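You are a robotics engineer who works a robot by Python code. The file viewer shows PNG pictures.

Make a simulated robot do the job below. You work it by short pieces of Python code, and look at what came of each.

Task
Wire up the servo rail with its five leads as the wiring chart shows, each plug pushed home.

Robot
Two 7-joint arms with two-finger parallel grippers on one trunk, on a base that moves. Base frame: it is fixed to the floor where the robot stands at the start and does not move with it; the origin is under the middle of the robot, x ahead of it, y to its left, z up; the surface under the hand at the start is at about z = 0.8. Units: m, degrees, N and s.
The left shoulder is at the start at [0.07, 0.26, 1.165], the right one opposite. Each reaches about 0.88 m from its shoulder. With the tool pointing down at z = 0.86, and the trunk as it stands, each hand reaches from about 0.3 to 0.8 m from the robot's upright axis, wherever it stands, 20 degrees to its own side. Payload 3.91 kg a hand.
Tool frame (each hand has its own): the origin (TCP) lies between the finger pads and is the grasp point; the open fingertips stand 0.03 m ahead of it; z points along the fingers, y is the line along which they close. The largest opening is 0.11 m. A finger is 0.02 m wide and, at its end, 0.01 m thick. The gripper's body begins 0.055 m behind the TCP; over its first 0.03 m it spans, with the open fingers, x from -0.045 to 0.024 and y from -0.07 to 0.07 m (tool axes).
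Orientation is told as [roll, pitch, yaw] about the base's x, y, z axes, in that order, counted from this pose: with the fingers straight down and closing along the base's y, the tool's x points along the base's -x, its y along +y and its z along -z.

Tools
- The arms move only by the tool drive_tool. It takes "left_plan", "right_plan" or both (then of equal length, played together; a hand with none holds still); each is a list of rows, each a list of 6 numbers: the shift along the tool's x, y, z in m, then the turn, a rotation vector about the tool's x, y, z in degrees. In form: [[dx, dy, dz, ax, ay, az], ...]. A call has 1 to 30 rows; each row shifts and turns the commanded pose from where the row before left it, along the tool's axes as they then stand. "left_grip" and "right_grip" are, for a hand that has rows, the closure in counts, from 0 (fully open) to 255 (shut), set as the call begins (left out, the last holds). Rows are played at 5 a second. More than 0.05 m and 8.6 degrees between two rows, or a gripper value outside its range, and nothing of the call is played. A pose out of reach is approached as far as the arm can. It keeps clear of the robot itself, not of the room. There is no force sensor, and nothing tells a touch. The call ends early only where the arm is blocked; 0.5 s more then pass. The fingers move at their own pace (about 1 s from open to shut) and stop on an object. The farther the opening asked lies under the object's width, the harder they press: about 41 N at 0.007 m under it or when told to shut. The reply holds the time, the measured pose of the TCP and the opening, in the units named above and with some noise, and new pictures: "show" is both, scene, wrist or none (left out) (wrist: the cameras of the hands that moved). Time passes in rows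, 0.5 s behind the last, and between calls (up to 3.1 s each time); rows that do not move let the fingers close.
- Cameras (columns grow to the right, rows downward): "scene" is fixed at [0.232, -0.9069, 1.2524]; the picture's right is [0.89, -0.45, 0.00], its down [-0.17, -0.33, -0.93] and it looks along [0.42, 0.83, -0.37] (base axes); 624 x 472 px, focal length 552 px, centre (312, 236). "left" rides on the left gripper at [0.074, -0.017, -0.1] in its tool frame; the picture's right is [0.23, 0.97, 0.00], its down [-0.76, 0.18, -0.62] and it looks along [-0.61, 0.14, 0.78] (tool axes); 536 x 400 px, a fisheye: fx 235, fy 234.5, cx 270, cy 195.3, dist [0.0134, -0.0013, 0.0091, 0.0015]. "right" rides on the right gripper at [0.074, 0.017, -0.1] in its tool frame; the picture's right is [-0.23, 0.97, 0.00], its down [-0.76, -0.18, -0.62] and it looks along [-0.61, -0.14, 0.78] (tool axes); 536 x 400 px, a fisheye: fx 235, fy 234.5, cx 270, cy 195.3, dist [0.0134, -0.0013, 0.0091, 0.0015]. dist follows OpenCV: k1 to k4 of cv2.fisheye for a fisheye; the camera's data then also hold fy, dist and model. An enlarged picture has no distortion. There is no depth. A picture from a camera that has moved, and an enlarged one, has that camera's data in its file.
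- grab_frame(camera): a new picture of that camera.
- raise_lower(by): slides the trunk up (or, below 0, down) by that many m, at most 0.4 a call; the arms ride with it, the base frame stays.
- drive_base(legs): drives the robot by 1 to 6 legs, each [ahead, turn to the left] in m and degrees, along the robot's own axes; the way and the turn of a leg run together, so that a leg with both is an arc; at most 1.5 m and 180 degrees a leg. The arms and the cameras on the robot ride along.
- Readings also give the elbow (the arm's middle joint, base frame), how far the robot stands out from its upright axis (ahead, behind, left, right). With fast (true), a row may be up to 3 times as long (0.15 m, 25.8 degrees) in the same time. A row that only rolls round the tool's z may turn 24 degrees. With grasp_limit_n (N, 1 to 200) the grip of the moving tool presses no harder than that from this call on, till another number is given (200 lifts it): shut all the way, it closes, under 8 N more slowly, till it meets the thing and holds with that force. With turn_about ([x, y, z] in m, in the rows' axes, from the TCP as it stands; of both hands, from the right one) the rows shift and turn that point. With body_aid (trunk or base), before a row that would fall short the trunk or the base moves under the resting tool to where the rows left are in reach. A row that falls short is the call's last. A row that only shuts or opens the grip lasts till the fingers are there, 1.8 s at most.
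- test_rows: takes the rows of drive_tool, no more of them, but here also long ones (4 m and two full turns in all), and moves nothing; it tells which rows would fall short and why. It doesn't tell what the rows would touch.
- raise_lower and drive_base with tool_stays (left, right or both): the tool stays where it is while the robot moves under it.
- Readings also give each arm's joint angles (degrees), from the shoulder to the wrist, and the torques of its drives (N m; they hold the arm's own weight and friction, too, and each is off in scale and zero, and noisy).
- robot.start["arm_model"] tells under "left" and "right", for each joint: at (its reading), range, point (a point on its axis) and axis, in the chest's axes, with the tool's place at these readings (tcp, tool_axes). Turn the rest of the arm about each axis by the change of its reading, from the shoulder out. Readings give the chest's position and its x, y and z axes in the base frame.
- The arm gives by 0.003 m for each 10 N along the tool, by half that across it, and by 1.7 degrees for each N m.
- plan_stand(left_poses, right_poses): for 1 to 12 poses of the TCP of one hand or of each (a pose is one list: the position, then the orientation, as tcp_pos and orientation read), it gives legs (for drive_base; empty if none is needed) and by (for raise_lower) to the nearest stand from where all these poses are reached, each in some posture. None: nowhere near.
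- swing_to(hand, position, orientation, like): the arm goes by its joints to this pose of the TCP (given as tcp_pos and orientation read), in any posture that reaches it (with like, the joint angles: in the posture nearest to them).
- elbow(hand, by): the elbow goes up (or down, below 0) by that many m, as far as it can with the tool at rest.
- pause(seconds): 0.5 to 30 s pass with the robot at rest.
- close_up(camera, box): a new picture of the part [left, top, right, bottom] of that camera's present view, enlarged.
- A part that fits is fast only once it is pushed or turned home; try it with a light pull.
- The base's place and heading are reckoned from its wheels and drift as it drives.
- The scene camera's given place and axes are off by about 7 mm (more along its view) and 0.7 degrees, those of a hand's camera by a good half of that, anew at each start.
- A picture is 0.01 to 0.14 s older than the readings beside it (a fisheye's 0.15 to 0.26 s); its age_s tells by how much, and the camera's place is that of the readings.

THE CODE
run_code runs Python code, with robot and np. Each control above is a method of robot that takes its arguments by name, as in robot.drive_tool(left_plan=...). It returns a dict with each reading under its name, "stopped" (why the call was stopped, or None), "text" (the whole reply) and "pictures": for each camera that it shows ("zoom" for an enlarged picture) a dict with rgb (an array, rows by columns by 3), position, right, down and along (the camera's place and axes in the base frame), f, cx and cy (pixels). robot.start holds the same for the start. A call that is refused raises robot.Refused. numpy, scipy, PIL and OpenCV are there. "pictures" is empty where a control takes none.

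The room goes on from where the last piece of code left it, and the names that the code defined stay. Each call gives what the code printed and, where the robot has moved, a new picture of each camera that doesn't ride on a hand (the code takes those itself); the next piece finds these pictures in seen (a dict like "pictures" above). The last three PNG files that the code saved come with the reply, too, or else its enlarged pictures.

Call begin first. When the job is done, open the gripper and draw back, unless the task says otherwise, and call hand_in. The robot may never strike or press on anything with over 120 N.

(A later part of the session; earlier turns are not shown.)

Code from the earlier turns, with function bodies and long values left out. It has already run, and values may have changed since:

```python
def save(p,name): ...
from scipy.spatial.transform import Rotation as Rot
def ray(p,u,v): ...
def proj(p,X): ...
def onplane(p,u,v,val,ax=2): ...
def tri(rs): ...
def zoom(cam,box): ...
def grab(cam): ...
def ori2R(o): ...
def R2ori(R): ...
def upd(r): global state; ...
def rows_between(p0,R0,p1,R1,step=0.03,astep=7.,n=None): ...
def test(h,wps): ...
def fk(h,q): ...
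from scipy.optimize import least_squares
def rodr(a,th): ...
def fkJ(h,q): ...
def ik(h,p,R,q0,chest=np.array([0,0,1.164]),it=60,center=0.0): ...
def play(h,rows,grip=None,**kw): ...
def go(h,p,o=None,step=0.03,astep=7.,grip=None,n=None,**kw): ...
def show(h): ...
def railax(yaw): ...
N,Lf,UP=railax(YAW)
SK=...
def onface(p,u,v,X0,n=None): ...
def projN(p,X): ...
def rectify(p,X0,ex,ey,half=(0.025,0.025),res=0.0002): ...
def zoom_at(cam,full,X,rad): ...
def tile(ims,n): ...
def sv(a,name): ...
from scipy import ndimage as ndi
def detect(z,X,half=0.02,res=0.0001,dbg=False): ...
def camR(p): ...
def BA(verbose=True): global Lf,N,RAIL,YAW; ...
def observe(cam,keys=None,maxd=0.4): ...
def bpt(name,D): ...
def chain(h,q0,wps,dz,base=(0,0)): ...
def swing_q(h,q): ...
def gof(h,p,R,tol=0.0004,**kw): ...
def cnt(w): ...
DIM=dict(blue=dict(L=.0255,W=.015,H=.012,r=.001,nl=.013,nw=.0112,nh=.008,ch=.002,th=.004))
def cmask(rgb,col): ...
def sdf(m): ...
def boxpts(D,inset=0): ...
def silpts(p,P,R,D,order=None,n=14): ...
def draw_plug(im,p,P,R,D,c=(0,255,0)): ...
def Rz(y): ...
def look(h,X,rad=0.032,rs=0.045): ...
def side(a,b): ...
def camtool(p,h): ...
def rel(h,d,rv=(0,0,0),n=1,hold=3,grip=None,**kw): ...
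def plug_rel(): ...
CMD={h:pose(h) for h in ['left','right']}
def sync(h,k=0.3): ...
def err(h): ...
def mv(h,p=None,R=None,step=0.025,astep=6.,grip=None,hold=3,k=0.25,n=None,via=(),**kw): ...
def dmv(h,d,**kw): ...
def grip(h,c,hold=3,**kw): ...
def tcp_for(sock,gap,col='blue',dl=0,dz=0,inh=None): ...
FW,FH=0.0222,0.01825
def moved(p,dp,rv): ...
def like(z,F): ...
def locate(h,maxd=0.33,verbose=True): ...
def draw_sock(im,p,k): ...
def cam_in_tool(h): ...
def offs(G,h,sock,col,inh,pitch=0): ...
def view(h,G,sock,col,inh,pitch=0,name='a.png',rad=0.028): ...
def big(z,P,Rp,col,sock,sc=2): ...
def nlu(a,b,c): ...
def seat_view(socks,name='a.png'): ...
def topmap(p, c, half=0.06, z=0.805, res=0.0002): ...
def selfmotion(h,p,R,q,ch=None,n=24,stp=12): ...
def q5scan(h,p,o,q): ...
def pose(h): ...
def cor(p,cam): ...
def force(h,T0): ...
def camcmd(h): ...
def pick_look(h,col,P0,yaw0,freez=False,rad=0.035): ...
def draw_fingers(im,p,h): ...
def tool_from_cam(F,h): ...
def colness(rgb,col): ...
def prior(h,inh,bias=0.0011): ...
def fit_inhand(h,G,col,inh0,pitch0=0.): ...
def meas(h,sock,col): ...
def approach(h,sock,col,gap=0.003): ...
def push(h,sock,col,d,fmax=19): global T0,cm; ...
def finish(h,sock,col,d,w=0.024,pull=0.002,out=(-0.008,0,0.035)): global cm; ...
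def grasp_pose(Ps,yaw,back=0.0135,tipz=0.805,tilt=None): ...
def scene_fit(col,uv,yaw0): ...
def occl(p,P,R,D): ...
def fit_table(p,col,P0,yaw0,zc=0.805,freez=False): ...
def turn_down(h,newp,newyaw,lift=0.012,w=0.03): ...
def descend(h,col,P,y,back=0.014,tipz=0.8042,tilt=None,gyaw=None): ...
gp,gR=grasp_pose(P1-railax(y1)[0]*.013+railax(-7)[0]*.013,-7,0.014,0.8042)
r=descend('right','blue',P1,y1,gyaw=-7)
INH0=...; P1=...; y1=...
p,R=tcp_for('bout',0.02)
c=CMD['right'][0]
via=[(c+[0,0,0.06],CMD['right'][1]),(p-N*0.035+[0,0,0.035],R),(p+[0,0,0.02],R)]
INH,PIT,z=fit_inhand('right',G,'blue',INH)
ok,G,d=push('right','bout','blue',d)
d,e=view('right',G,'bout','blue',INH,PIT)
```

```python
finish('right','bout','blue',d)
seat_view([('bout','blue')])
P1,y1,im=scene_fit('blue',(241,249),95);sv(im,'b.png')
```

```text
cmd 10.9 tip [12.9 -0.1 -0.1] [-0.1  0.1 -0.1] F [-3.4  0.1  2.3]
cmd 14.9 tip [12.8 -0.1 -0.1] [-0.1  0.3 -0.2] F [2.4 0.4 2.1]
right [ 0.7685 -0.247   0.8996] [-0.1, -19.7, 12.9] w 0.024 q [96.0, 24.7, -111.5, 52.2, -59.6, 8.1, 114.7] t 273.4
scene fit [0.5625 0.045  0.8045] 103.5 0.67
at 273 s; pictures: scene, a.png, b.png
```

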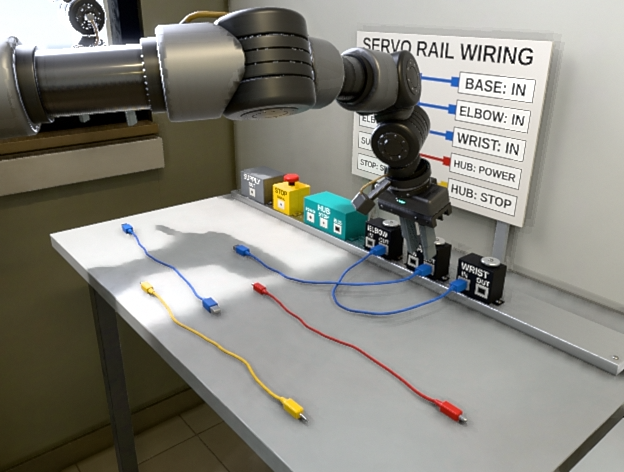

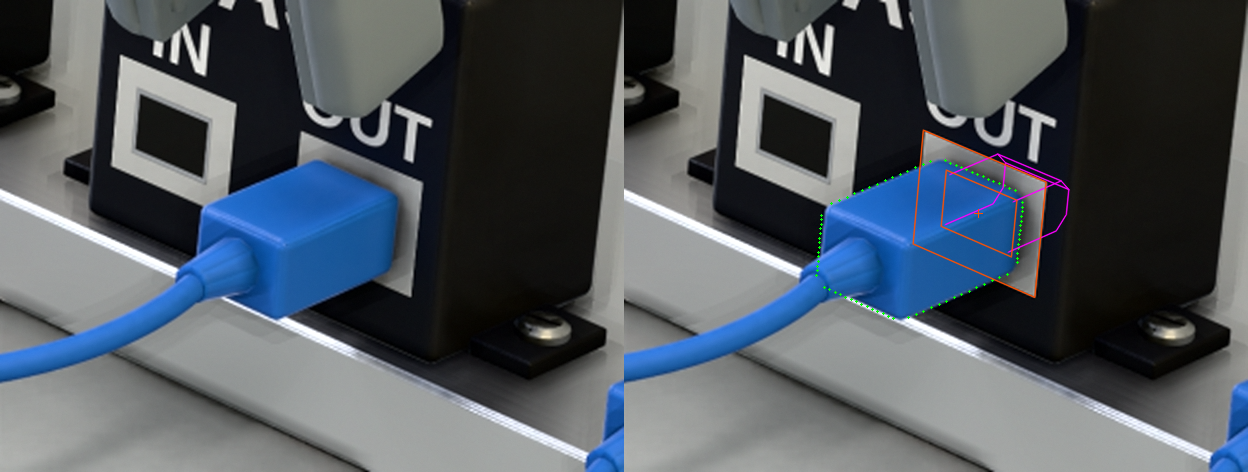

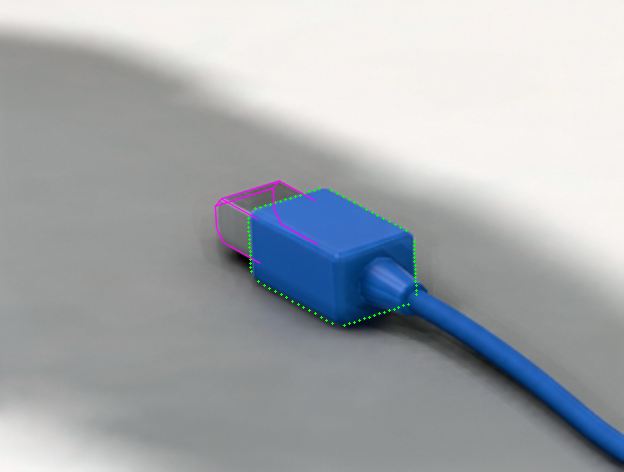

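```python
def goto_pick(h,col,P,y,via,back=0.014,tipz=0.8042,tilt=None,w=0.03,gyaw=None):
    yy=y if gyaw is None else gyaw
    gp,gR=grasp_pose(P,yy,back,tipz,tilt)
    via=[(np.array(a,float),b if np.ndim(b)==1 else R2ori(b)) for a,b in via]
    t=test(h,via+[(gp+[0,0,0.03],R2ori(gR)),(gp,R2ori(gR))]);print(t)
    if 'every row' not in t: return None
    mv(h,via[0][0],via[0][1],hold=0,k=0)
    mv(h,gp+[0,0,0.03],gR,via=via[1:],grip=cnt(w),hold=4,k=0.5);show(h)
    return descend(h,col,P,y,back,tipz,tilt,gyaw)
c,Rc=CMD['right']
r=goto_pick('right','blue',P1,y1,[(c+nlu(-0.05,0,0.03),Rc),([0.6,-0.05,0.92],[0,-20,70])])
if r: P1,y1,INH0=r
```

```text
every row is in reach
right [0.5672 0.0212 0.8625] [-0.2, -19.8, 103.8] w 0.0296 q [95.4, 12.1, -110.6, 82.2, -53.1, 16.4, 66.1] t 278.7
fit [0.563  0.0422 0.8045] 103.5 0.44
(array([-0.2, -0.4,  0.5]), array([-0.1, -0.2,  0.1]))
fit [0.5626 0.0414 0.8045] 103.2 0.59
(array([-0.5,  0.2, -1.1]), array([-0.1,  0.3, -0. ]))
final fit [0.562  0.0417 0.8037] 103.9 0.68 inh [-13.3953   0.4636  35.3573]
at 282 s; pictures: scene, a.png
```

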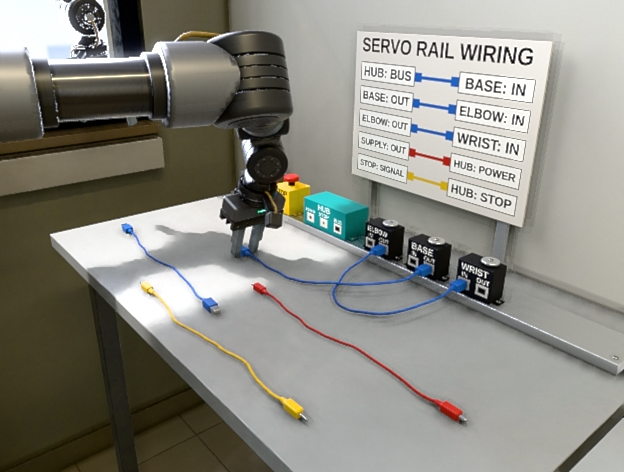

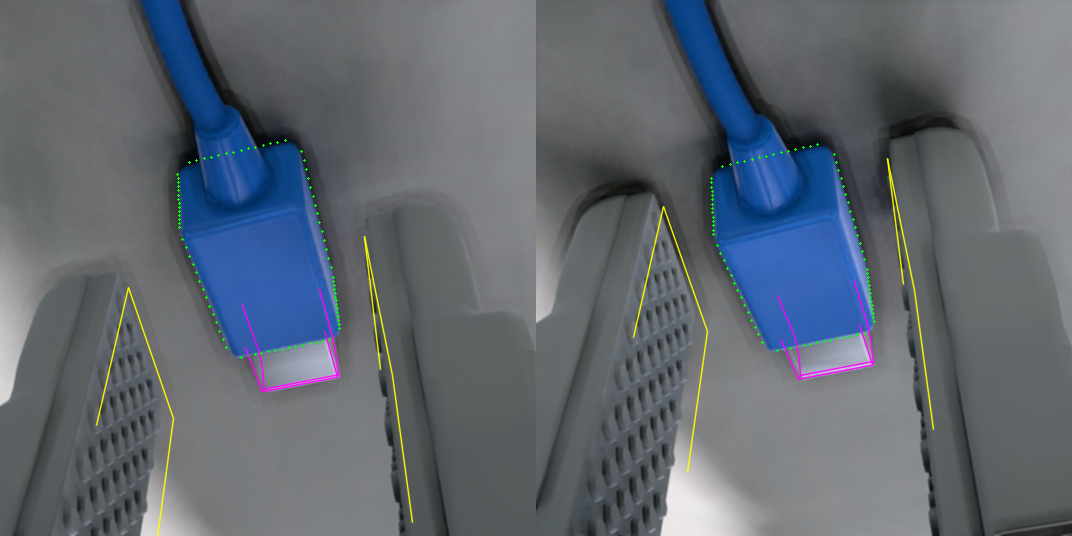

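```python
def carry(h,sock,col,lift=0.05,mids=(),bias=0.0004,gap=0.02):
    global INH,PIT,G
    grip(h,255,hold=6);show(h)
    INH=prior(h,INH0,bias)
    p,R=tcp_for(sock,gap,col)
    c,Rc=CMD[h]
    via=[(c+[0,0,lift],Rc)]+[(np.array(a),ori2R(b)) for a,b in mids]+[(p-N*0.03+[0,0,0.03],R),(p+[0,0,0.015],R)]
    t=test(h,[(a,R2ori(b)) for a,b in via]+[(p,R2ori(R)),(p+N*(gap+0.022),R2ori(R))]);print(t)
    if 'every row' not in t: return
    mv(h,p,R,via=via,step=0.012,astep=5,hold=4);show(h);print(err(h))
    G=locate(h);INH,PIT,z=fit_inhand(h,G,col,INH);d,e=view(h,G,sock,col,INH,PIT);save(G,'b.png')
carry('right','ein','blue')
```

```text
right [0.5677 0.0179 0.8312] [0.3, -20.0, 103.1] w 0.0146 q [92.1, 11.9, -111.5, 80.0, -51.6, 15.2, 64.4] t 283.7
every row is in reach
right [ 0.7118 -0.1187  0.8629] [0.2, -20.0, 12.4] w 0.0146 q [92.2, 18.7, -105.6, 68.1, -62.2, -6.2, 133.2] t 290.6
(array([-0.1, -0. , -0.5]), array([ 0.1,  0. , -0. ]))
locate ['pw', 'hs', 'bus', 'bin'] shift NLU [-0.6 -0.2  0.3] rot [ 0.07  0.05 -0.06] rms 0.04
inhand [-13.46  -0.3   34.85] front,back edge shift [0.22 0.44]
tip-socket NLU mm [-20.    -0.86  -0.06] rpy [ 0.1 -0.  -0. ]
at 291 s; pictures: scene, a.png, b.png
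```

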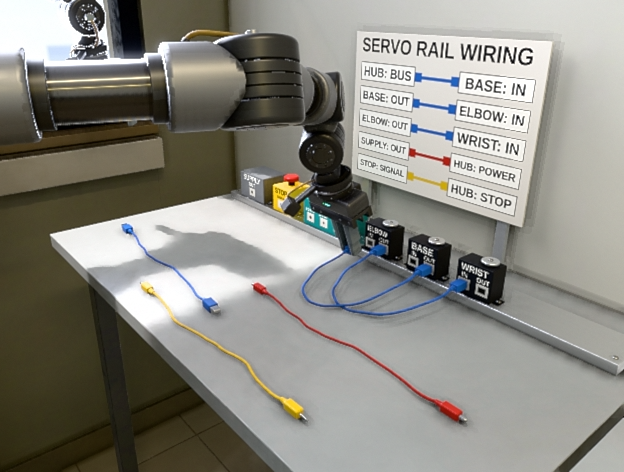

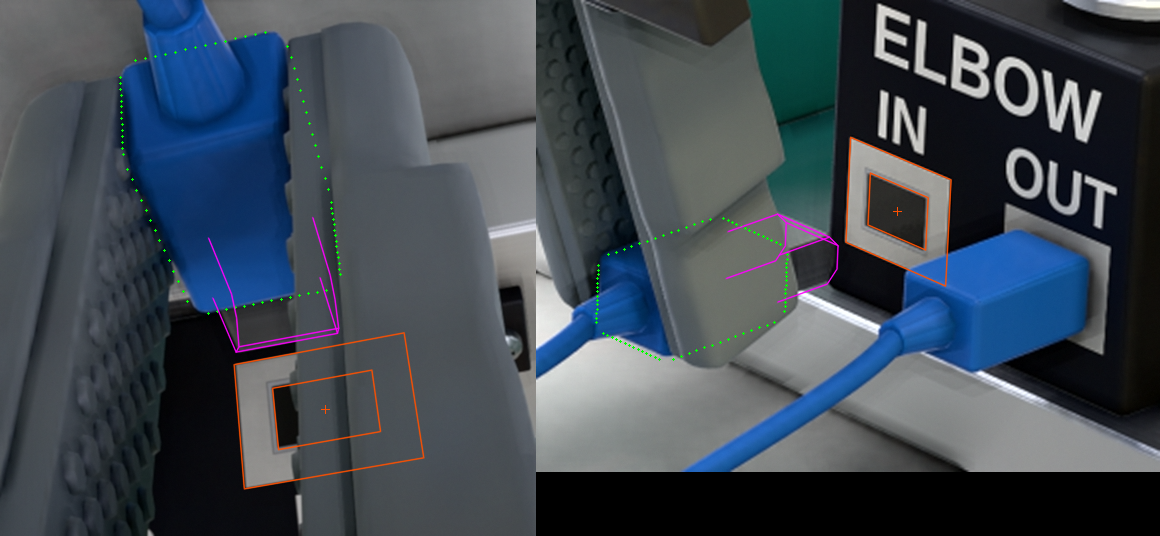

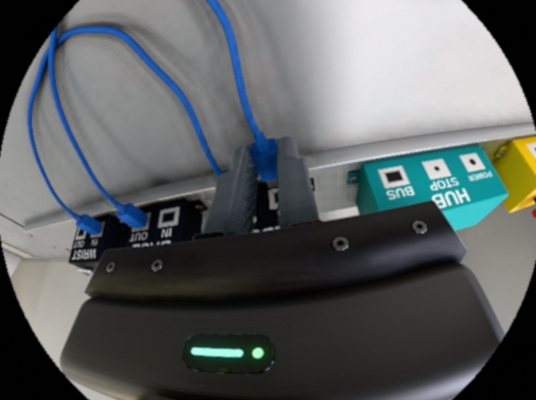

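```python
G,d,e=approach('right','ein','blue')
ok,G,d=push('right','ein','blue',d);print(ok)
d,e=view('right',G,'ein','blue',INH,PIT,name='b.png')
if ok:
    finish('right','ein','blue',d,w=0.023);seat_view([('ein','blue')])
```

```text
tip [-3.09 -0.3   0.72] [ 0.1  0.  -0.1]
tip [-2.92 -0.25 -0.51] [ 0.1  0.  -0. ]
tip [-3.5   0.39  0.32] [ 0.2  0.  -0. ]
tip [-2.55 -0.2  -0.08] [ 0.2 -0.  -0. ]
cmd 2.4 tip [2.1 0.1 0.1] [ 0.1 -0.  -0. ] F [-0.1 -0.4 -0.1]
cmd 5.4 tip [3.7 0.  0. ] [ 0.1  0.2 -0.1] F [ 2.8 -0.3  0.2]
cmd 8.4 tip [ 6.2 -0.1  0.1] [ 0.1  0.2 -0.1] F [ 3.1 -0.4  0. ]
cmd 11.4 tip [ 7.4 -0.1  0.1] [ 0.1  0.4 -0. ] F [7.2 0.4 1.1]
cmd 14.4 tip [10.2 -0.2  0.1] [ 0.1  0.4 -0. ] F [6.8 0.1 2.2]
cmd 16.4 tip [11.3 -0.1  0.1] [ 0.1  0.5 -0. ] F [ 8.9 -0.7  1.5]
cmd 18.4 tip [12.7 -0.2  0.1] [0.2 0.7 0. ] F [11.  -1.7  1.1]
cmd 20.4 tip [12.9 -0.1  0. ] [ 0.1  0.7 -0.1] F [14.4  0.  -0.3]
True
tip-socket NLU mm [12.88 -0.14  0.04] rpy [ 0.1  0.7 -0.1]
cmd 10.9 tip [12.9 -0.2  0.2] [ 0.  -0.4 -0.2] F [-5.9  1.7  0.7]
cmd 14.9 tip [12.9 -0.1  0. ] [ 0.2  0.  -0.1] F [ 0.9 -0.2  1.5]
right [ 0.7367 -0.1119  0.8983] [0.1, -19.9, 12.4] w 0.0228 q [94.5, 15.1, -104.1, 58.8, -65.2, -1.7, 128.3] t 311.8
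at 312 s; pictures: scene, b.png, a.png
```

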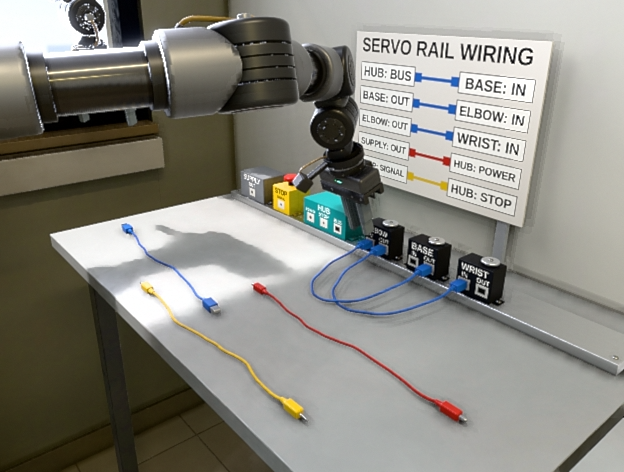

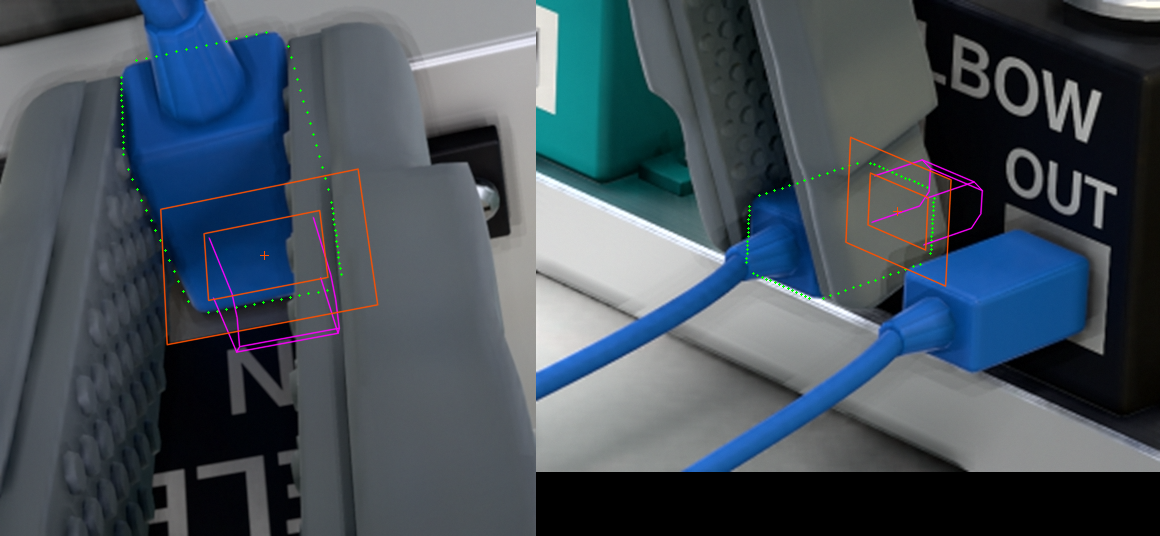

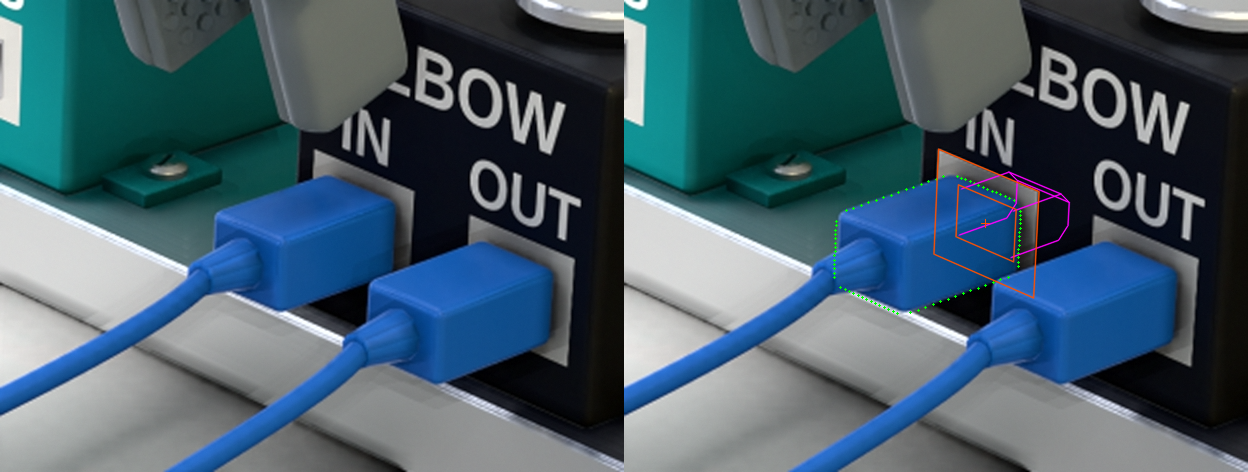

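```python
P1,y1,im=scene_fit('blue',(210,304),-88);sv(im,'b.png')
c,Rc=CMD['right']
r=goto_pick('right','blue',P1,y1,[(c+nlu(-0.05,0,0.03),Rc),([0.55,-0.15,0.93],[0,-10,60])],back=0.013,tipz=0.8018,tilt='rev')
if r: P1,y1,INH0=r
```

```text
scene fit [ 0.4467 -0.1548  0.8045] -82.2 0.5
every row is in reach
right [ 0.4436 -0.1424  0.8616] [0.1, -0.1, 97.8] w 0.0306 q [99.2, 26.9, -111.8, 122.6, -70.6, -2.2, 91.5] t 317.1
fit [ 0.4468 -0.1605  0.8045] -82.9 0.98
(array([-0.2, -0.9,  0.4]), array([-0. ,  0.1,  0. ]))
fit [ 0.4462 -0.1613  0.8045] -83.1 1.05
(array([0.1, 0.9, 0.7]), array([ 0.1,  0.2, -0.2]))
final fit [ 0.4464 -0.1611  0.803 ] -82.1 0.78 inh [12.8705 -0.134  28.7717]
at 320 s; pictures: scene, b.png, a.png
```

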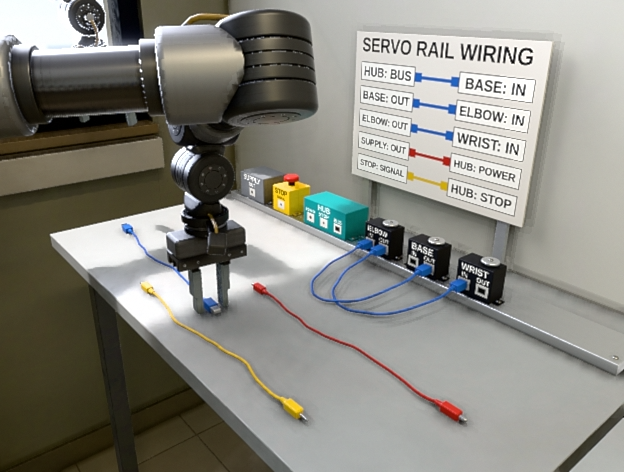

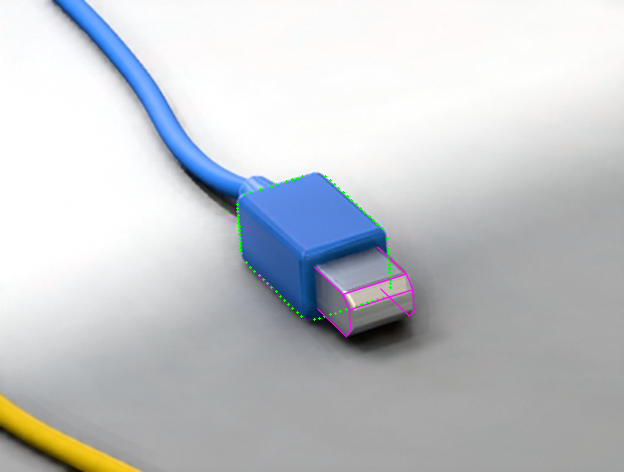

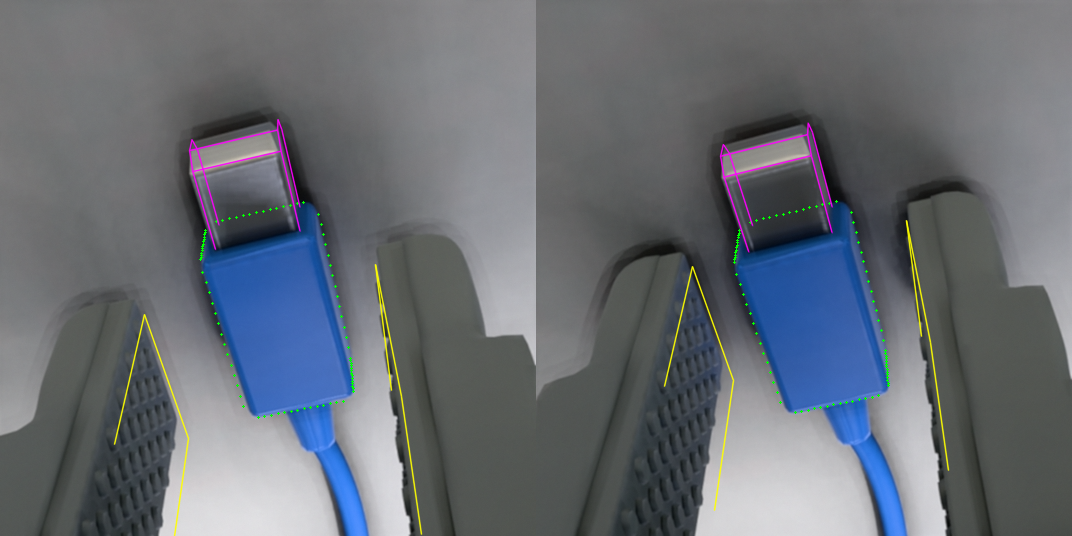

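```python
c,Rc=CMD['right']
print(test('right',[(c+[0,0,0.02],R2ori(Rc)),([0.59,-0.035,0.85],[0,0,210]),([0.59,-0.035,0.83],[0,0,210])]))
Pn=turn_down('right',[0.59,-0.035],30,lift=0.02,w=0.034)
P1,y1,e,z=pick_look('right','blue',Pn*[1,1,0]+[0,0,.8045],10,rad=0.045);print(P1,y1,e)
sv(draw_fingers(draw_plug(z['rgb'].copy(),z,P1,Rz(y1),DIM['blue']),z,'right'),'a.png')
```

```text
every row is in reach
right [ 0.4447 -0.1473  0.8325] [0.2, -0.1, 96.7] w 0.0146 q [95.4, 27.4, -113.3, 120.4, -69.4, -5.9, 89.8] t 321.9
(array([-0.8, -1.3,  1.3]), array([ 0.4,  0. , -0.2]))
right [ 0.5912 -0.0345  0.8688] [0.0, -0.3, -150.2] w 0.0338 q [104.3, 3.7, -125.8, 78.8, -58.2, 20.6, -37.9] t 333.1
[ 0.6067 -0.0361  0.8045] 2.447383771114274 0.5346992583998919
at 333 s; pictures: scene, a.png
```

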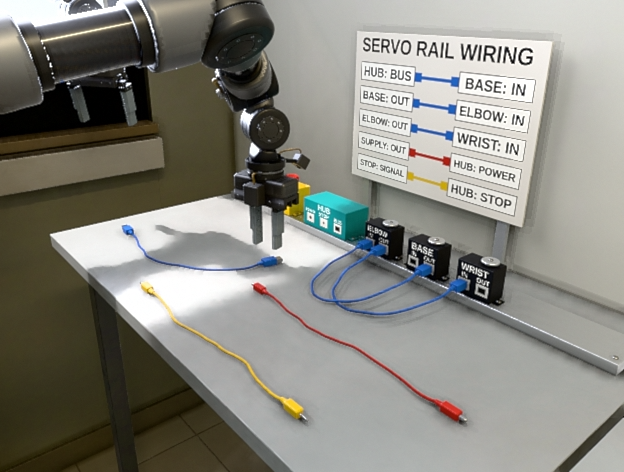

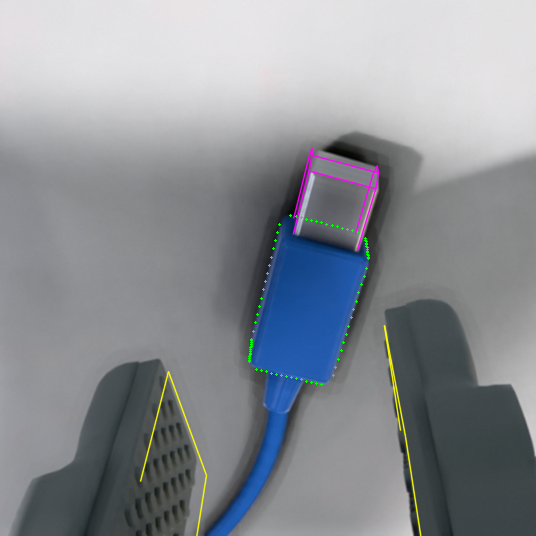

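```python
c=CMD['right'][0]
via=[(c+[-0.0,0,0.03],[0,0,150]),(c+[-0.0,0,0.03],[0,-5,80]),(c+[-0.01,0,0.02],[0,-18,20])]
r=goto_pick('right','blue',P1,y1,via)
if r: P1,y1,INH0=r
```

```text
every row is in reach
right [ 0.5823 -0.0377  0.8621] [0.1, -20.2, 2.1] w 0.0293 q [87.0, 13.3, -93.8, 93.4, -83.2, -23.1, 172.8] t 341.8
fit [ 0.6025 -0.0383  0.8045] 0.4 0.97
!! ['right hand out of reach, approached as far as the arm can: row 2 (row 2: joint 5, 7 at its end (1 is at the shoulder); short by 0.006 m and 1.0 degrees)'] (array([ 3.9, -0.5, 10.4]), array([ 0.1, -0.1,  1.5]))
(array([0., 0., 0.]), array([ 0., -0., -0.]))
not there
at 343 s; pictures: scene, 1174_zoom.png
```

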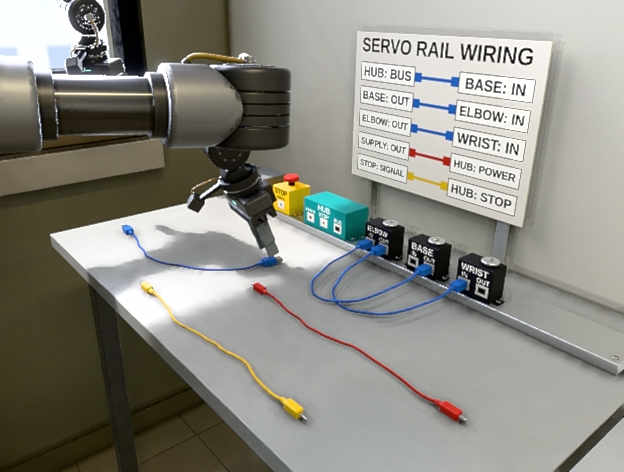

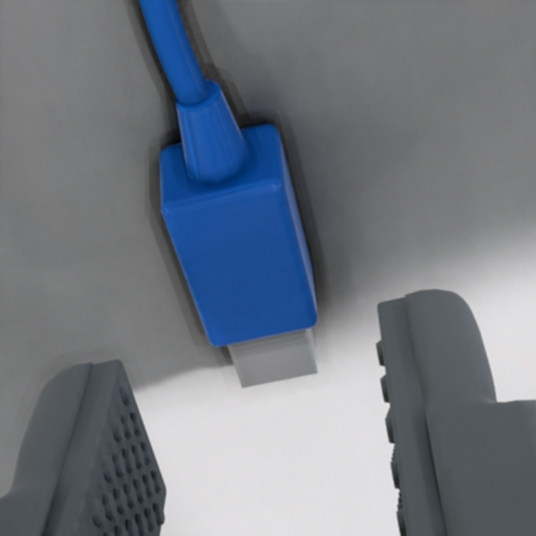

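```python
P1=np.array([0.6025,-0.0383,0.8045]);y1=0.4
mv('right',CMD['right'][0]+[0,0,0.005],[0,-20,9],k=0.5,hold=4)
r=descend('right','blue',P1,y1,gyaw=9)
if r:
    P1,y1,INH0=r
    import shutil;shutil.copy('a.png','c.png')
    carry('right','bin','blue',lift=0.065)
```

```text
fit [ 0.6027 -0.0382  0.8045] 1.1 0.52
(array([ 1. , -0.6,  0. ]), array([0.1, 0.2, 0.2]))
fit [ 0.6026 -0.0386  0.8045] 1.1 0.62
(array([1.1, 0.1, 0.8]), array([0.2, 0.2, 0.3]))
final fit [ 0.6032 -0.0385  0.804 ] 1.1 0.85 inh [-13.7069  -0.0224  35.2441]
right [ 0.5796 -0.0401  0.8332] [0.2, -19.8, 9.2] w 0.0145 q [87.7, 14.7, -101.3, 94.7, -73.1, -22.3, 165.0] t 348.6
every row is in reach
right [ 0.7328 -0.2202  0.8631] [-0.1, -20.0, 12.4] w 0.0145 q [93.1, 27.7, -108.9, 65.6, -58.4, -1.3, 123.0] t 355.9
(array([-1. ,  0.6, -0.1]), array([-0.1, -0. , -0.1]))
locate ['hs', 'bus', 'wout'] shift NLU [0.5 0.3 0.2] rot [ 0.12  0.03 -0.12] rms 0.12
inhand [-13.33  -0.3   35.02] front,back edge shift [-0.34 -0.06]
tip-socket NLU mm [-20.77   0.6    0.74] rpy [-0.2 -0.  -0.2]
at 356 s; pictures: scene, c.png, a.png, b.png
```

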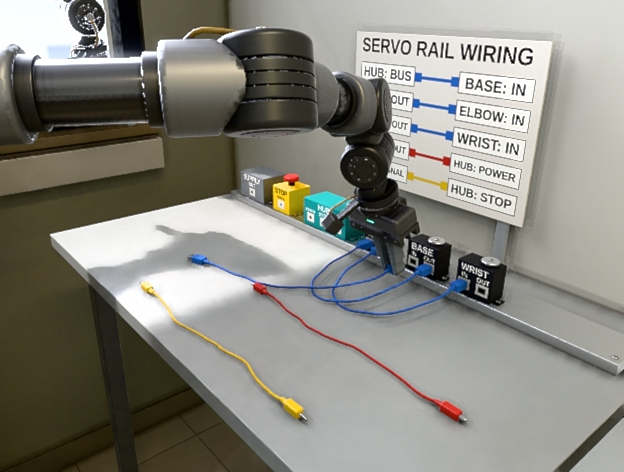

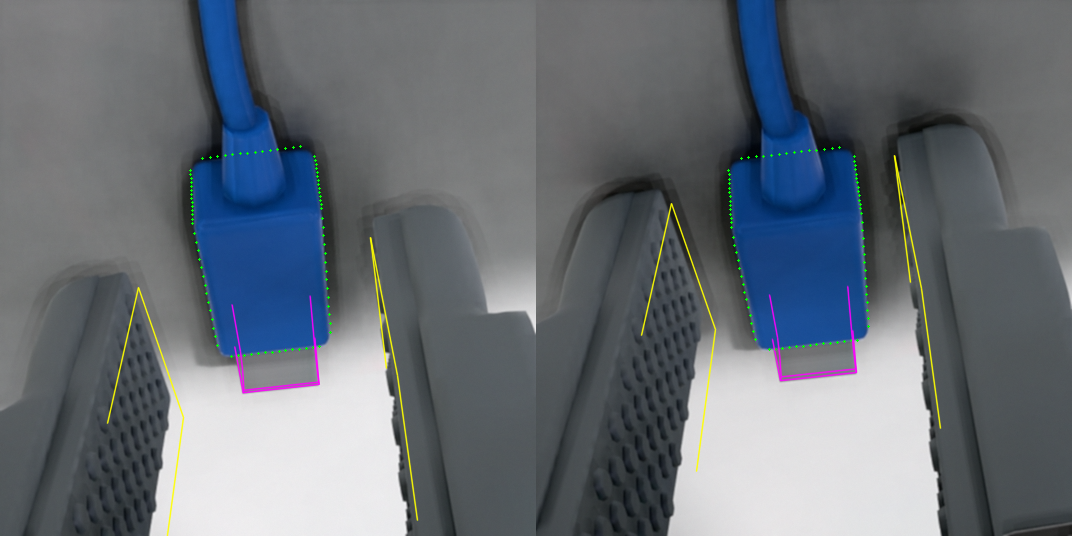

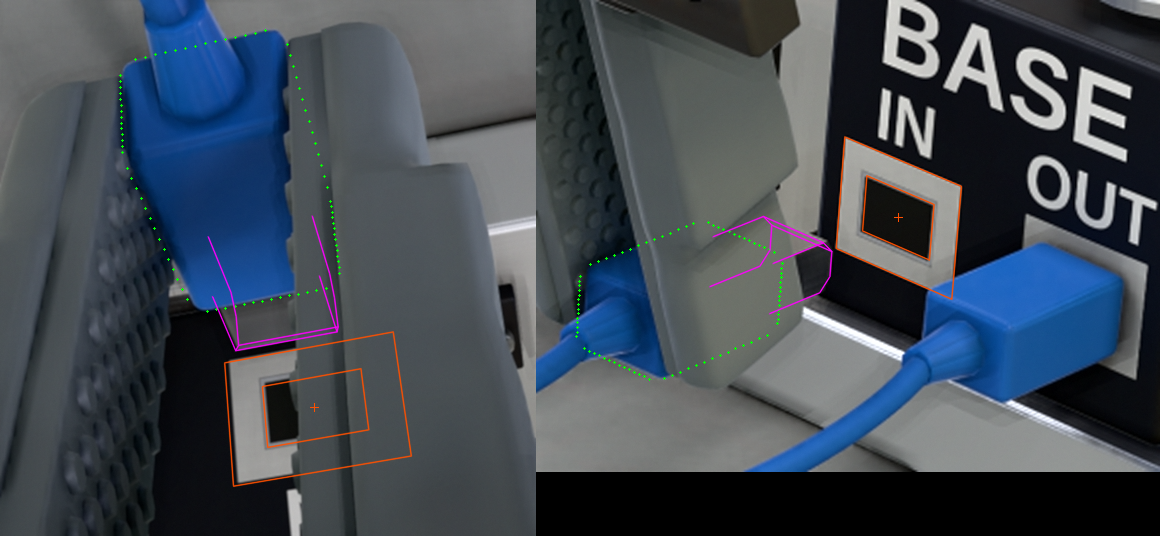

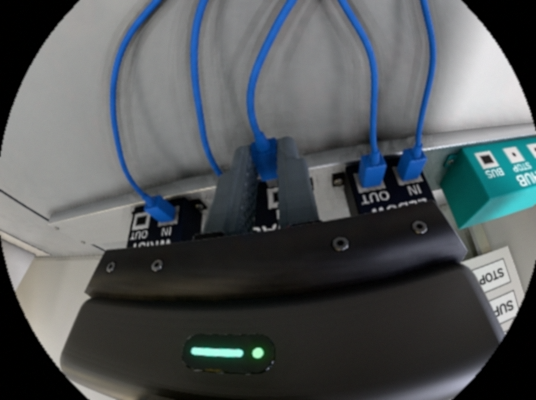

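```python
locate_old=locate
def outside_ok(k,c,ci):
    r,g,b=c.T
    if k in('pw','hs','bus'): return (g-r>0.4*g)&(np.abs(g-b)<0.3*g)
    if k=='stop': return (g-b>0.45*g)&(r>=g)
    if k=='sup': return (c.mean(1)<0.8*ci.mean(1))&(c.mean(1)>0.35*ci.mean(1))
    return (c.max(1)<0.45*ci.mean(1))&(c.max(1)-c.min(1)<28)
def locate(h,maxd=0.30,verbose=True):
    F=cor(grab(h),h);Z={}
    for k,X in SK.items():
        d=X-F['position']
        if np.linalg.norm(d)>maxd or d@F['along']/np.linalg.norm(d)<0.55: continue
        z=zoom_at(h,F,X,0.022)
        if z is not None: Z[k]=(z,ndi.gaussian_filter(z['rgb'].astype(float),(1.2,1.2,0)))
    x=np.zeros(6);F0=F
    for win,sc in((0.0035,4),(0.0012,1.5),(0.0006,1)):
        ds=[];Xs=[];ns=[];ks=[]
        for k,(z0,im) in Z.items():
            z=like(z0,F);t=np.linspace(-.42,.42,12)[:,None]
            P=np.vstack([SK[k]+s_*Lf*FW/2+t*FH*UP for s_ in(-1,1)]+[SK[k]+s_*UP*FH/2+t*FW*Lf for s_ in(-1,1)])
            nn=np.repeat(np.array([-Lf,Lf,-UP,UP]),12,0);ss=np.arange(-win,win+1e-9,0.00004)
            def smp(Q):
                u=projN(z,Q);return np.stack([ndi.map_coordinates(im[...,c],[u[...,1],u[...,0]],order=1,mode='nearest') for c in range(3)],-1)
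            g=-np.gradient(smp(P[:,None]+ss[None,:,None]*nn[:,None]).min(2),axis=1);g=ndi.gaussian_filter1d(g,2,axis=1)
            j=g.argmax(1);E=P+ss[j][:,None]*nn;ci=smp(E-nn*0.0007);co=smp(E+nn*0.0007)
            ok=(j>1)&(j<len(ss)-2)&(ci.min(1)>0.72*ci.max(1))&(ci.min(1)-co.min(1)>22)&outside_ok(k,co,ci)
            for e_,p_,n_ in zip(E[ok],P[ok],nn[ok]):
                ds.append(camR(F0)@camR(F).T@(e_-F['position']));Xs.append(p_);ns.append(n_);ks.append(k)
        ds,Xs,ns=map(np.array,(ds,Xs,ns))
        def res(x):
            o=F0['position']+x[:3];d=ds@Rot.from_rotvec(x[3:]).as_matrix().T
            E=o+d*(((Xs-o)@N)/(d@N))[:,None]
            return np.r_[((E-Xs)*ns).sum(1)/0.00015,np.repeat(np.r_[x[:3]/0.0015,x[3:]/np.radians(0.25)],4)]
        s=least_squares(res,x,x_scale=0.001,loss='cauchy',f_scale=sc*1.5);x=s.x;F=moved(F0,x[:3],x[3:])
    if verbose: print('locate',{k:ks.count(k) for k in Z},'shift NLU',(np.array([N,Lf,UP])@x[:3]*1e3).round(1),'rot',np.degrees(x[3:]).round(2),'med',round(float(np.median(np.abs(s.fun[:-24]))*0.15),3))
    return F
G=locate('right');d,e=view('right',G,'bin','blue',INH,PIT)
```

```text
locate {'bus': 48, 'ein': 30, 'eout': 31, 'bin': 21, 'bout': 0, 'win': 30, 'wout': 41} shift NLU [ 0.6 -0.7  0.7] rot [0.12 0.13 0.02] med 0.03
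tip-socket NLU mm [-20.8   -0.05   0.97] rpy [-0.2  0.1 -0.1]
at 356 s; pictures: a.png
```

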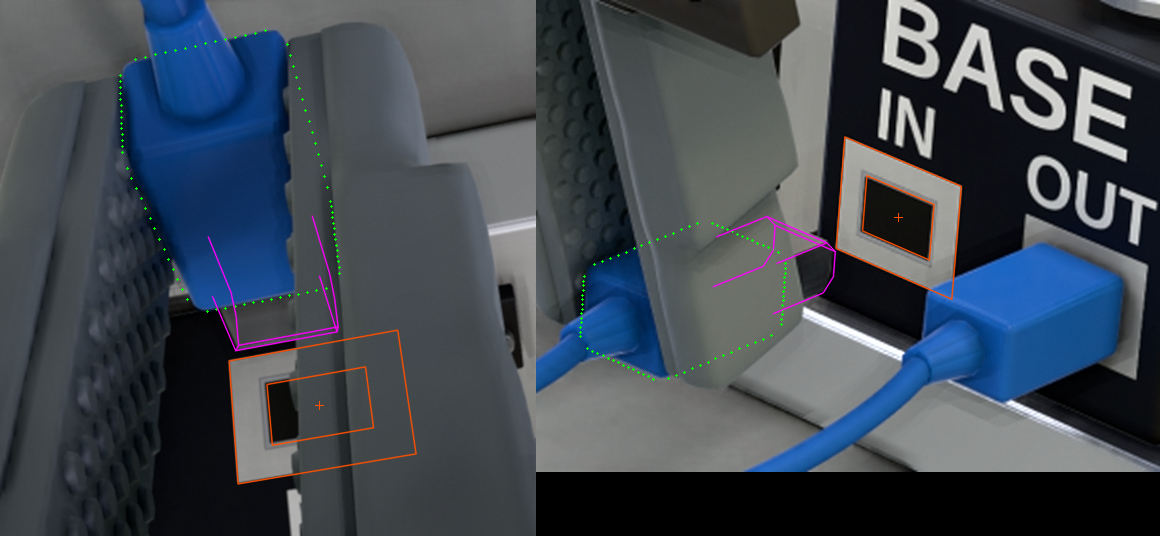

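```python
def approach(h,sock,col,gap=0.003,tl=0.0003,tu=0.0004):
    G,d,e=meas(h,sock,col)
    for i in range(5):
        g=1 if i==0 else 0.7
        mv(h,CMD[h][0]+nlu((-gap-d[0]) if i==0 else 0,-d[1]*g,-d[2]*g),step=0.005,k=0,hold=4)
        G,d,e=meas(h,sock,col);print('tip',(d*1e3).round(2),e.round(1))
        if abs(d[1])<tl and abs(d[2])<tu: break
    return G,d,e
G,d,e=approach('right','bin','blue')
ok,G,d=push('right','bin','blue',d);print(ok)
d,e=view('right',G,'bin','blue',INH,PIT,name='b.png')
if ok:
    finish('right','bin','blue',d,w=0.023);seat_view([('bin','blue')])
```

```text
tip [-2.65  0.16  0.1 ] [-0.2  0.1 -0.1]
cmd 2.4 tip [ 1.2 -0.1  0.1] [-0.2  0.1 -0.1] F [ 1.7  0.4 -1.9]
cmd 5.4 tip [ 3.2 -0.2  0.2] [-0.2  0.3 -0.1] F [2.9 0.5 0.1]
cmd 8.4 tip [ 6.1 -0.   0.1] [-0.3  0.3 -0.2] F [ 3.4  0.8 -0. ]
cmd 11.4 tip [7.4 0.  0.1] [-0.3  0.5 -0.2] F [7.7 0.3 0. ]
cmd 14.4 tip [ 8.9 -0.   0.1] [-0.3  0.7 -0.2] F [12.3 -0.  -0.2]
cmd 16.4 tip [11.8  0.   0. ] [-0.4  0.5 -0.3] F [8.2 0.7 0.1]
cmd 18.4 tip [12.8  0.1  0.1] [-0.4  0.6 -0.3] F [10.2  0.1  0.1]
cmd 20.4 tip [12.8  0.1  0. ] [-0.3  0.9 -0.2] F [14.9 -0.2 -0.4]
True
tip-socket NLU mm [12.8   0.05  0.02] rpy [-0.3  0.9 -0.2]
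cmd 10.8 tip [12.8  0.1  0.2] [-0.4 -0.3 -0.4] F [-7.9  0.9  1.7]
cmd 14.8 tip [12.7  0.1  0.1] [-0.2  0.2 -0.2] F [ 1.2 -0.7  1.8]
right [ 0.7593 -0.2144  0.8973] [-0.3, -19.9, 12.3] w 0.0227 q [96.5, 23.1, -111.2, 56.4, -60.0, 5.5, 120.2] t 373.9
at 374 s; pictures: scene, b.png, a.png
```

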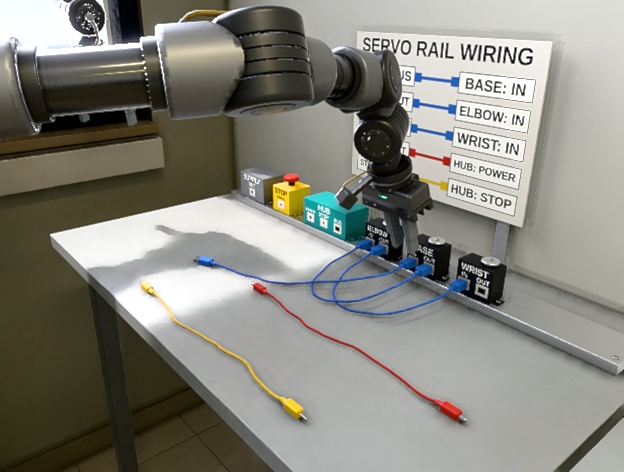

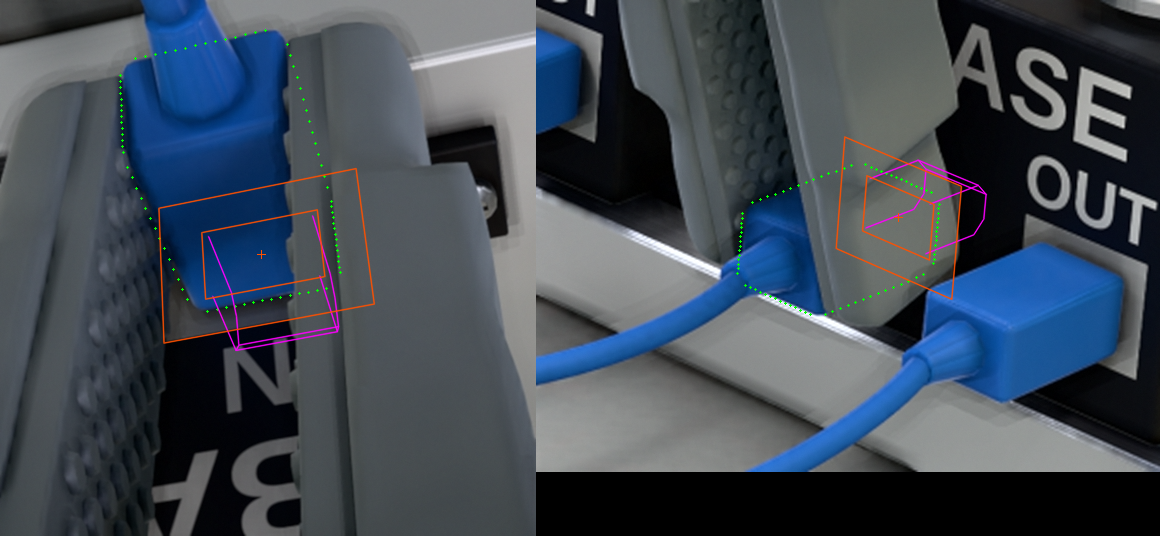

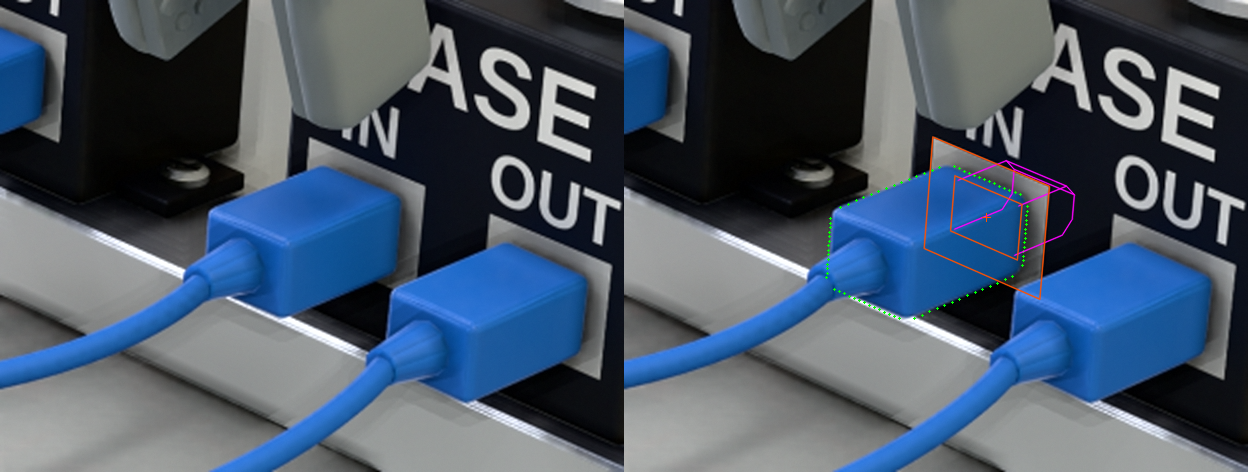

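```python
P1,y1,im=scene_fit('blue',(204,261),115)
c,Rc=CMD['right']
r=goto_pick('right','blue',P1,y1,[(c+nlu(-0.05,0,0.03),Rc),([0.56,-0.05,0.92],[0,-20,75])])
if r:
    P1,y1,INH0=r;shutil.copy('a.png','c.png')
    carry('right','bus','blue')
else: sv(im,'b.png')
```

```text
scene fit [0.4796 0.027  0.8045] 123.8 0.8
every row is in reach
right [0.492  0.0063 0.8644] [0.2, -20.0, 123.8] w 0.0308 q [97.1, 14.7, -111.6, 96.4, -53.2, 16.4, 56.0] t 380.0
fit [0.4812 0.0218 0.8045] 122.8 1.09
(array([ 0.9, -0.2,  0.8]), array([-0.1,  0.1,  0.1]))
fit [0.4812 0.0215 0.8045] 122.4 1.15
(array([-1. , -0.7,  0.4]), array([0.3, 0.1, 0. ]))
final fit [0.4801 0.0237 0.8021] 124.4 0.55 inh [-14.7265  -0.2693  37.5801]
right [0.4934 0.0002 0.8327] [-0.1, -20.3, 122.5] w 0.0147 q [94.8, 15.0, -114.5, 95.6, -49.8, 14.1, 55.6] t 385.0
every row is in reach
right [ 0.6878 -0.0298  0.8654] [0.2, -19.9, 12.4] w 0.0147 q [92.8, 8.5, -105.5, 66.2, -64.7, -6.9, 141.6] t 392.7
(array([-1.7,  0.9,  0.2]), array([ 0.1,  0.1, -0. ]))
locate {'stop': 48, 'pw': 48, 'hs': 48, 'bus': 19, 'ein': 30, 'eout': 25, 'bin': 30} shift NLU [ 0.1 -1.3  0.5] rot [-0.01  0.04  0.13] med 0.024
inhand [-14.89  -0.3   37.01] front,back edge shift [0.36 0.52]
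tip-socket NLU mm [-21.17  -0.45   1.16] rpy [0.2 0.3 0. ]
at 393 s; pictures: scene, c.png, a.png, b.png
```

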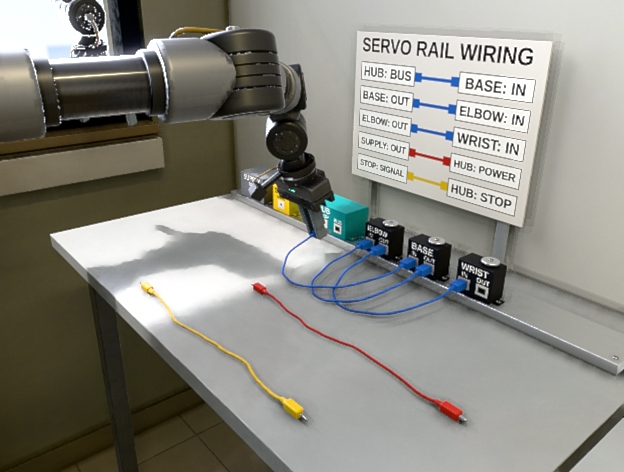

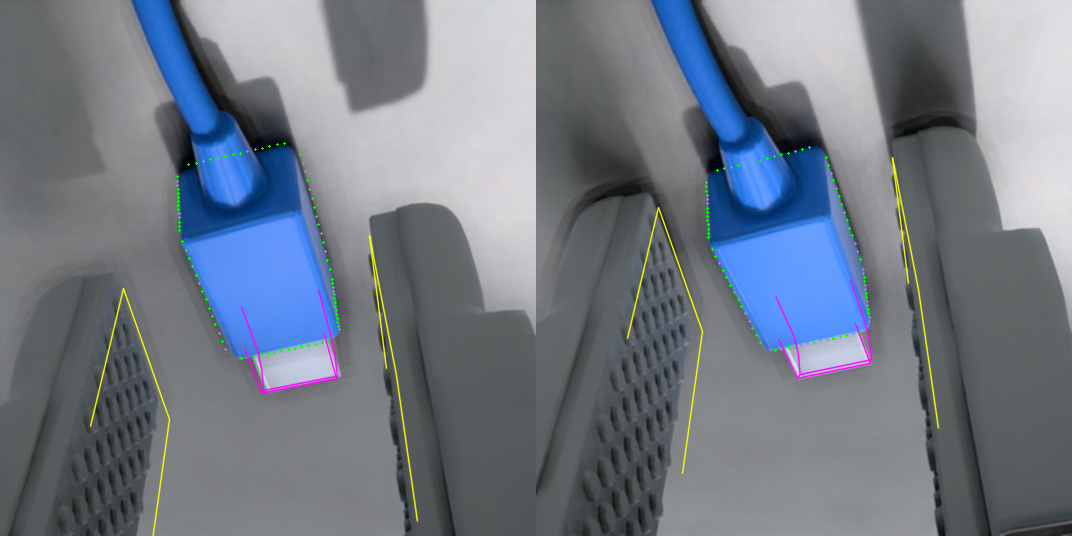

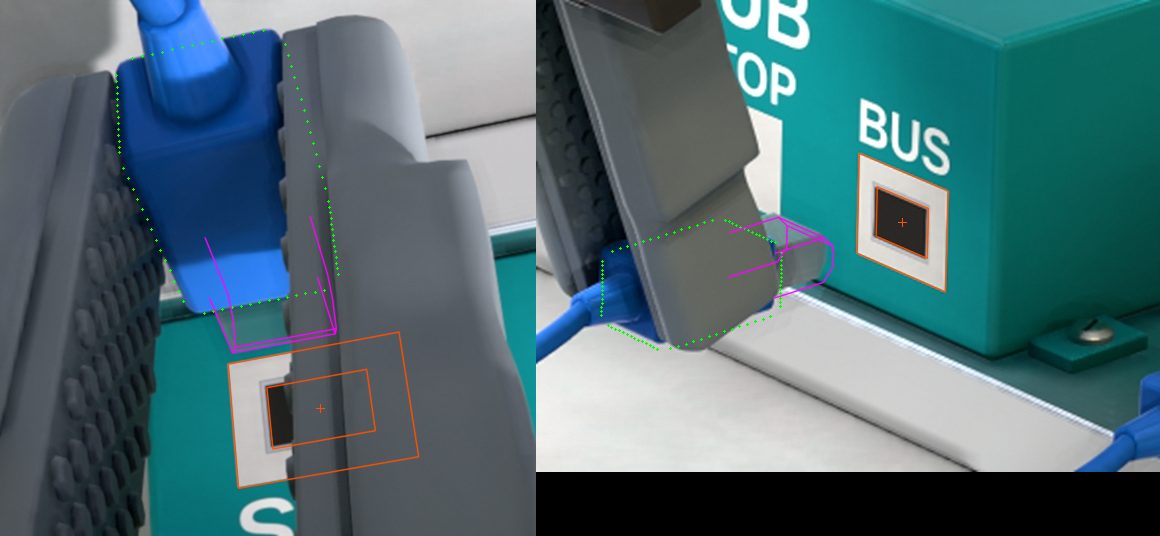

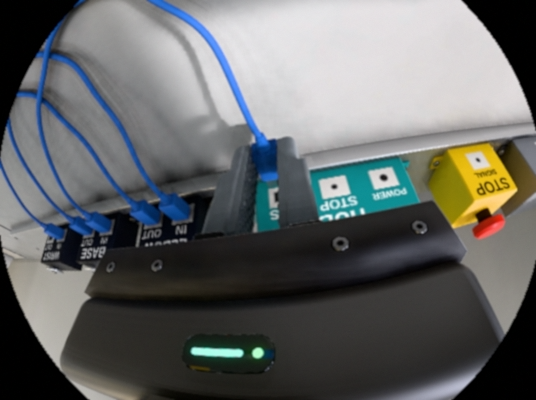

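```python
INH=prior('right',INH,0.0006)
G,d,e=approach('right','bus','blue')
ok,G,d=push('right','bus','blue',d);print(ok)
d,e=view('right',G,'bus','blue',INH,PIT,name='b.png')
```

```text
tip [-1.87 -0.8   0.92] [0.3 0.2 0. ]
tip [-2.58  0.15 -0.48] [0.3 0.3 0. ]
tip [-2.55  0.1  -0.42] [0.3 0.3 0. ]
tip [-2.34  0.22  0.35] [0.3 0.3 0. ]
cmd 2.7 tip [ 2.4  0.1 -0.3] [0.3 0.5 0.1] F [ 1.6 -0.1  2.3]
cmd 5.7 tip [ 4.6 -0.2 -0.3] [0.3 0.6 0. ] F [ 4.  -0.8  2.6]
cmd 8.7 tip [ 6.9 -0.4 -0.3] [0.2 0.7 0.1] F [ 4.1 -0.5  2.6]
cmd 11.7 tip [ 8.1 -0.4 -0.3] [0.2 0.9 0.1] F [ 7.6 -0.3  2.5]
cmd 14.7 tip [ 9.3 -0.3 -0.3] [ 0.2  1.1 -0. ] F [11.7  0.2  2.2]
cmd 16.7 tip [12.1 -0.3 -0.3] [ 0.1  0.9 -0. ] F [9.2 0.2 2.3]
cmd 18.7 tip [13.3 -0.3 -0.4] [0.2 1.  0.1] F [11.8 -0.9  1.8]
cmd 20.7 tip [13.4 -0.3 -0.4] [0.2 1.2 0. ] F [15.6  0.3  2. ]
True
tip-socket NLU mm [13.36 -0.31 -0.4 ] rpy [0.2 1.2 0. ]
at 408 s; pictures: scene, b.png
```

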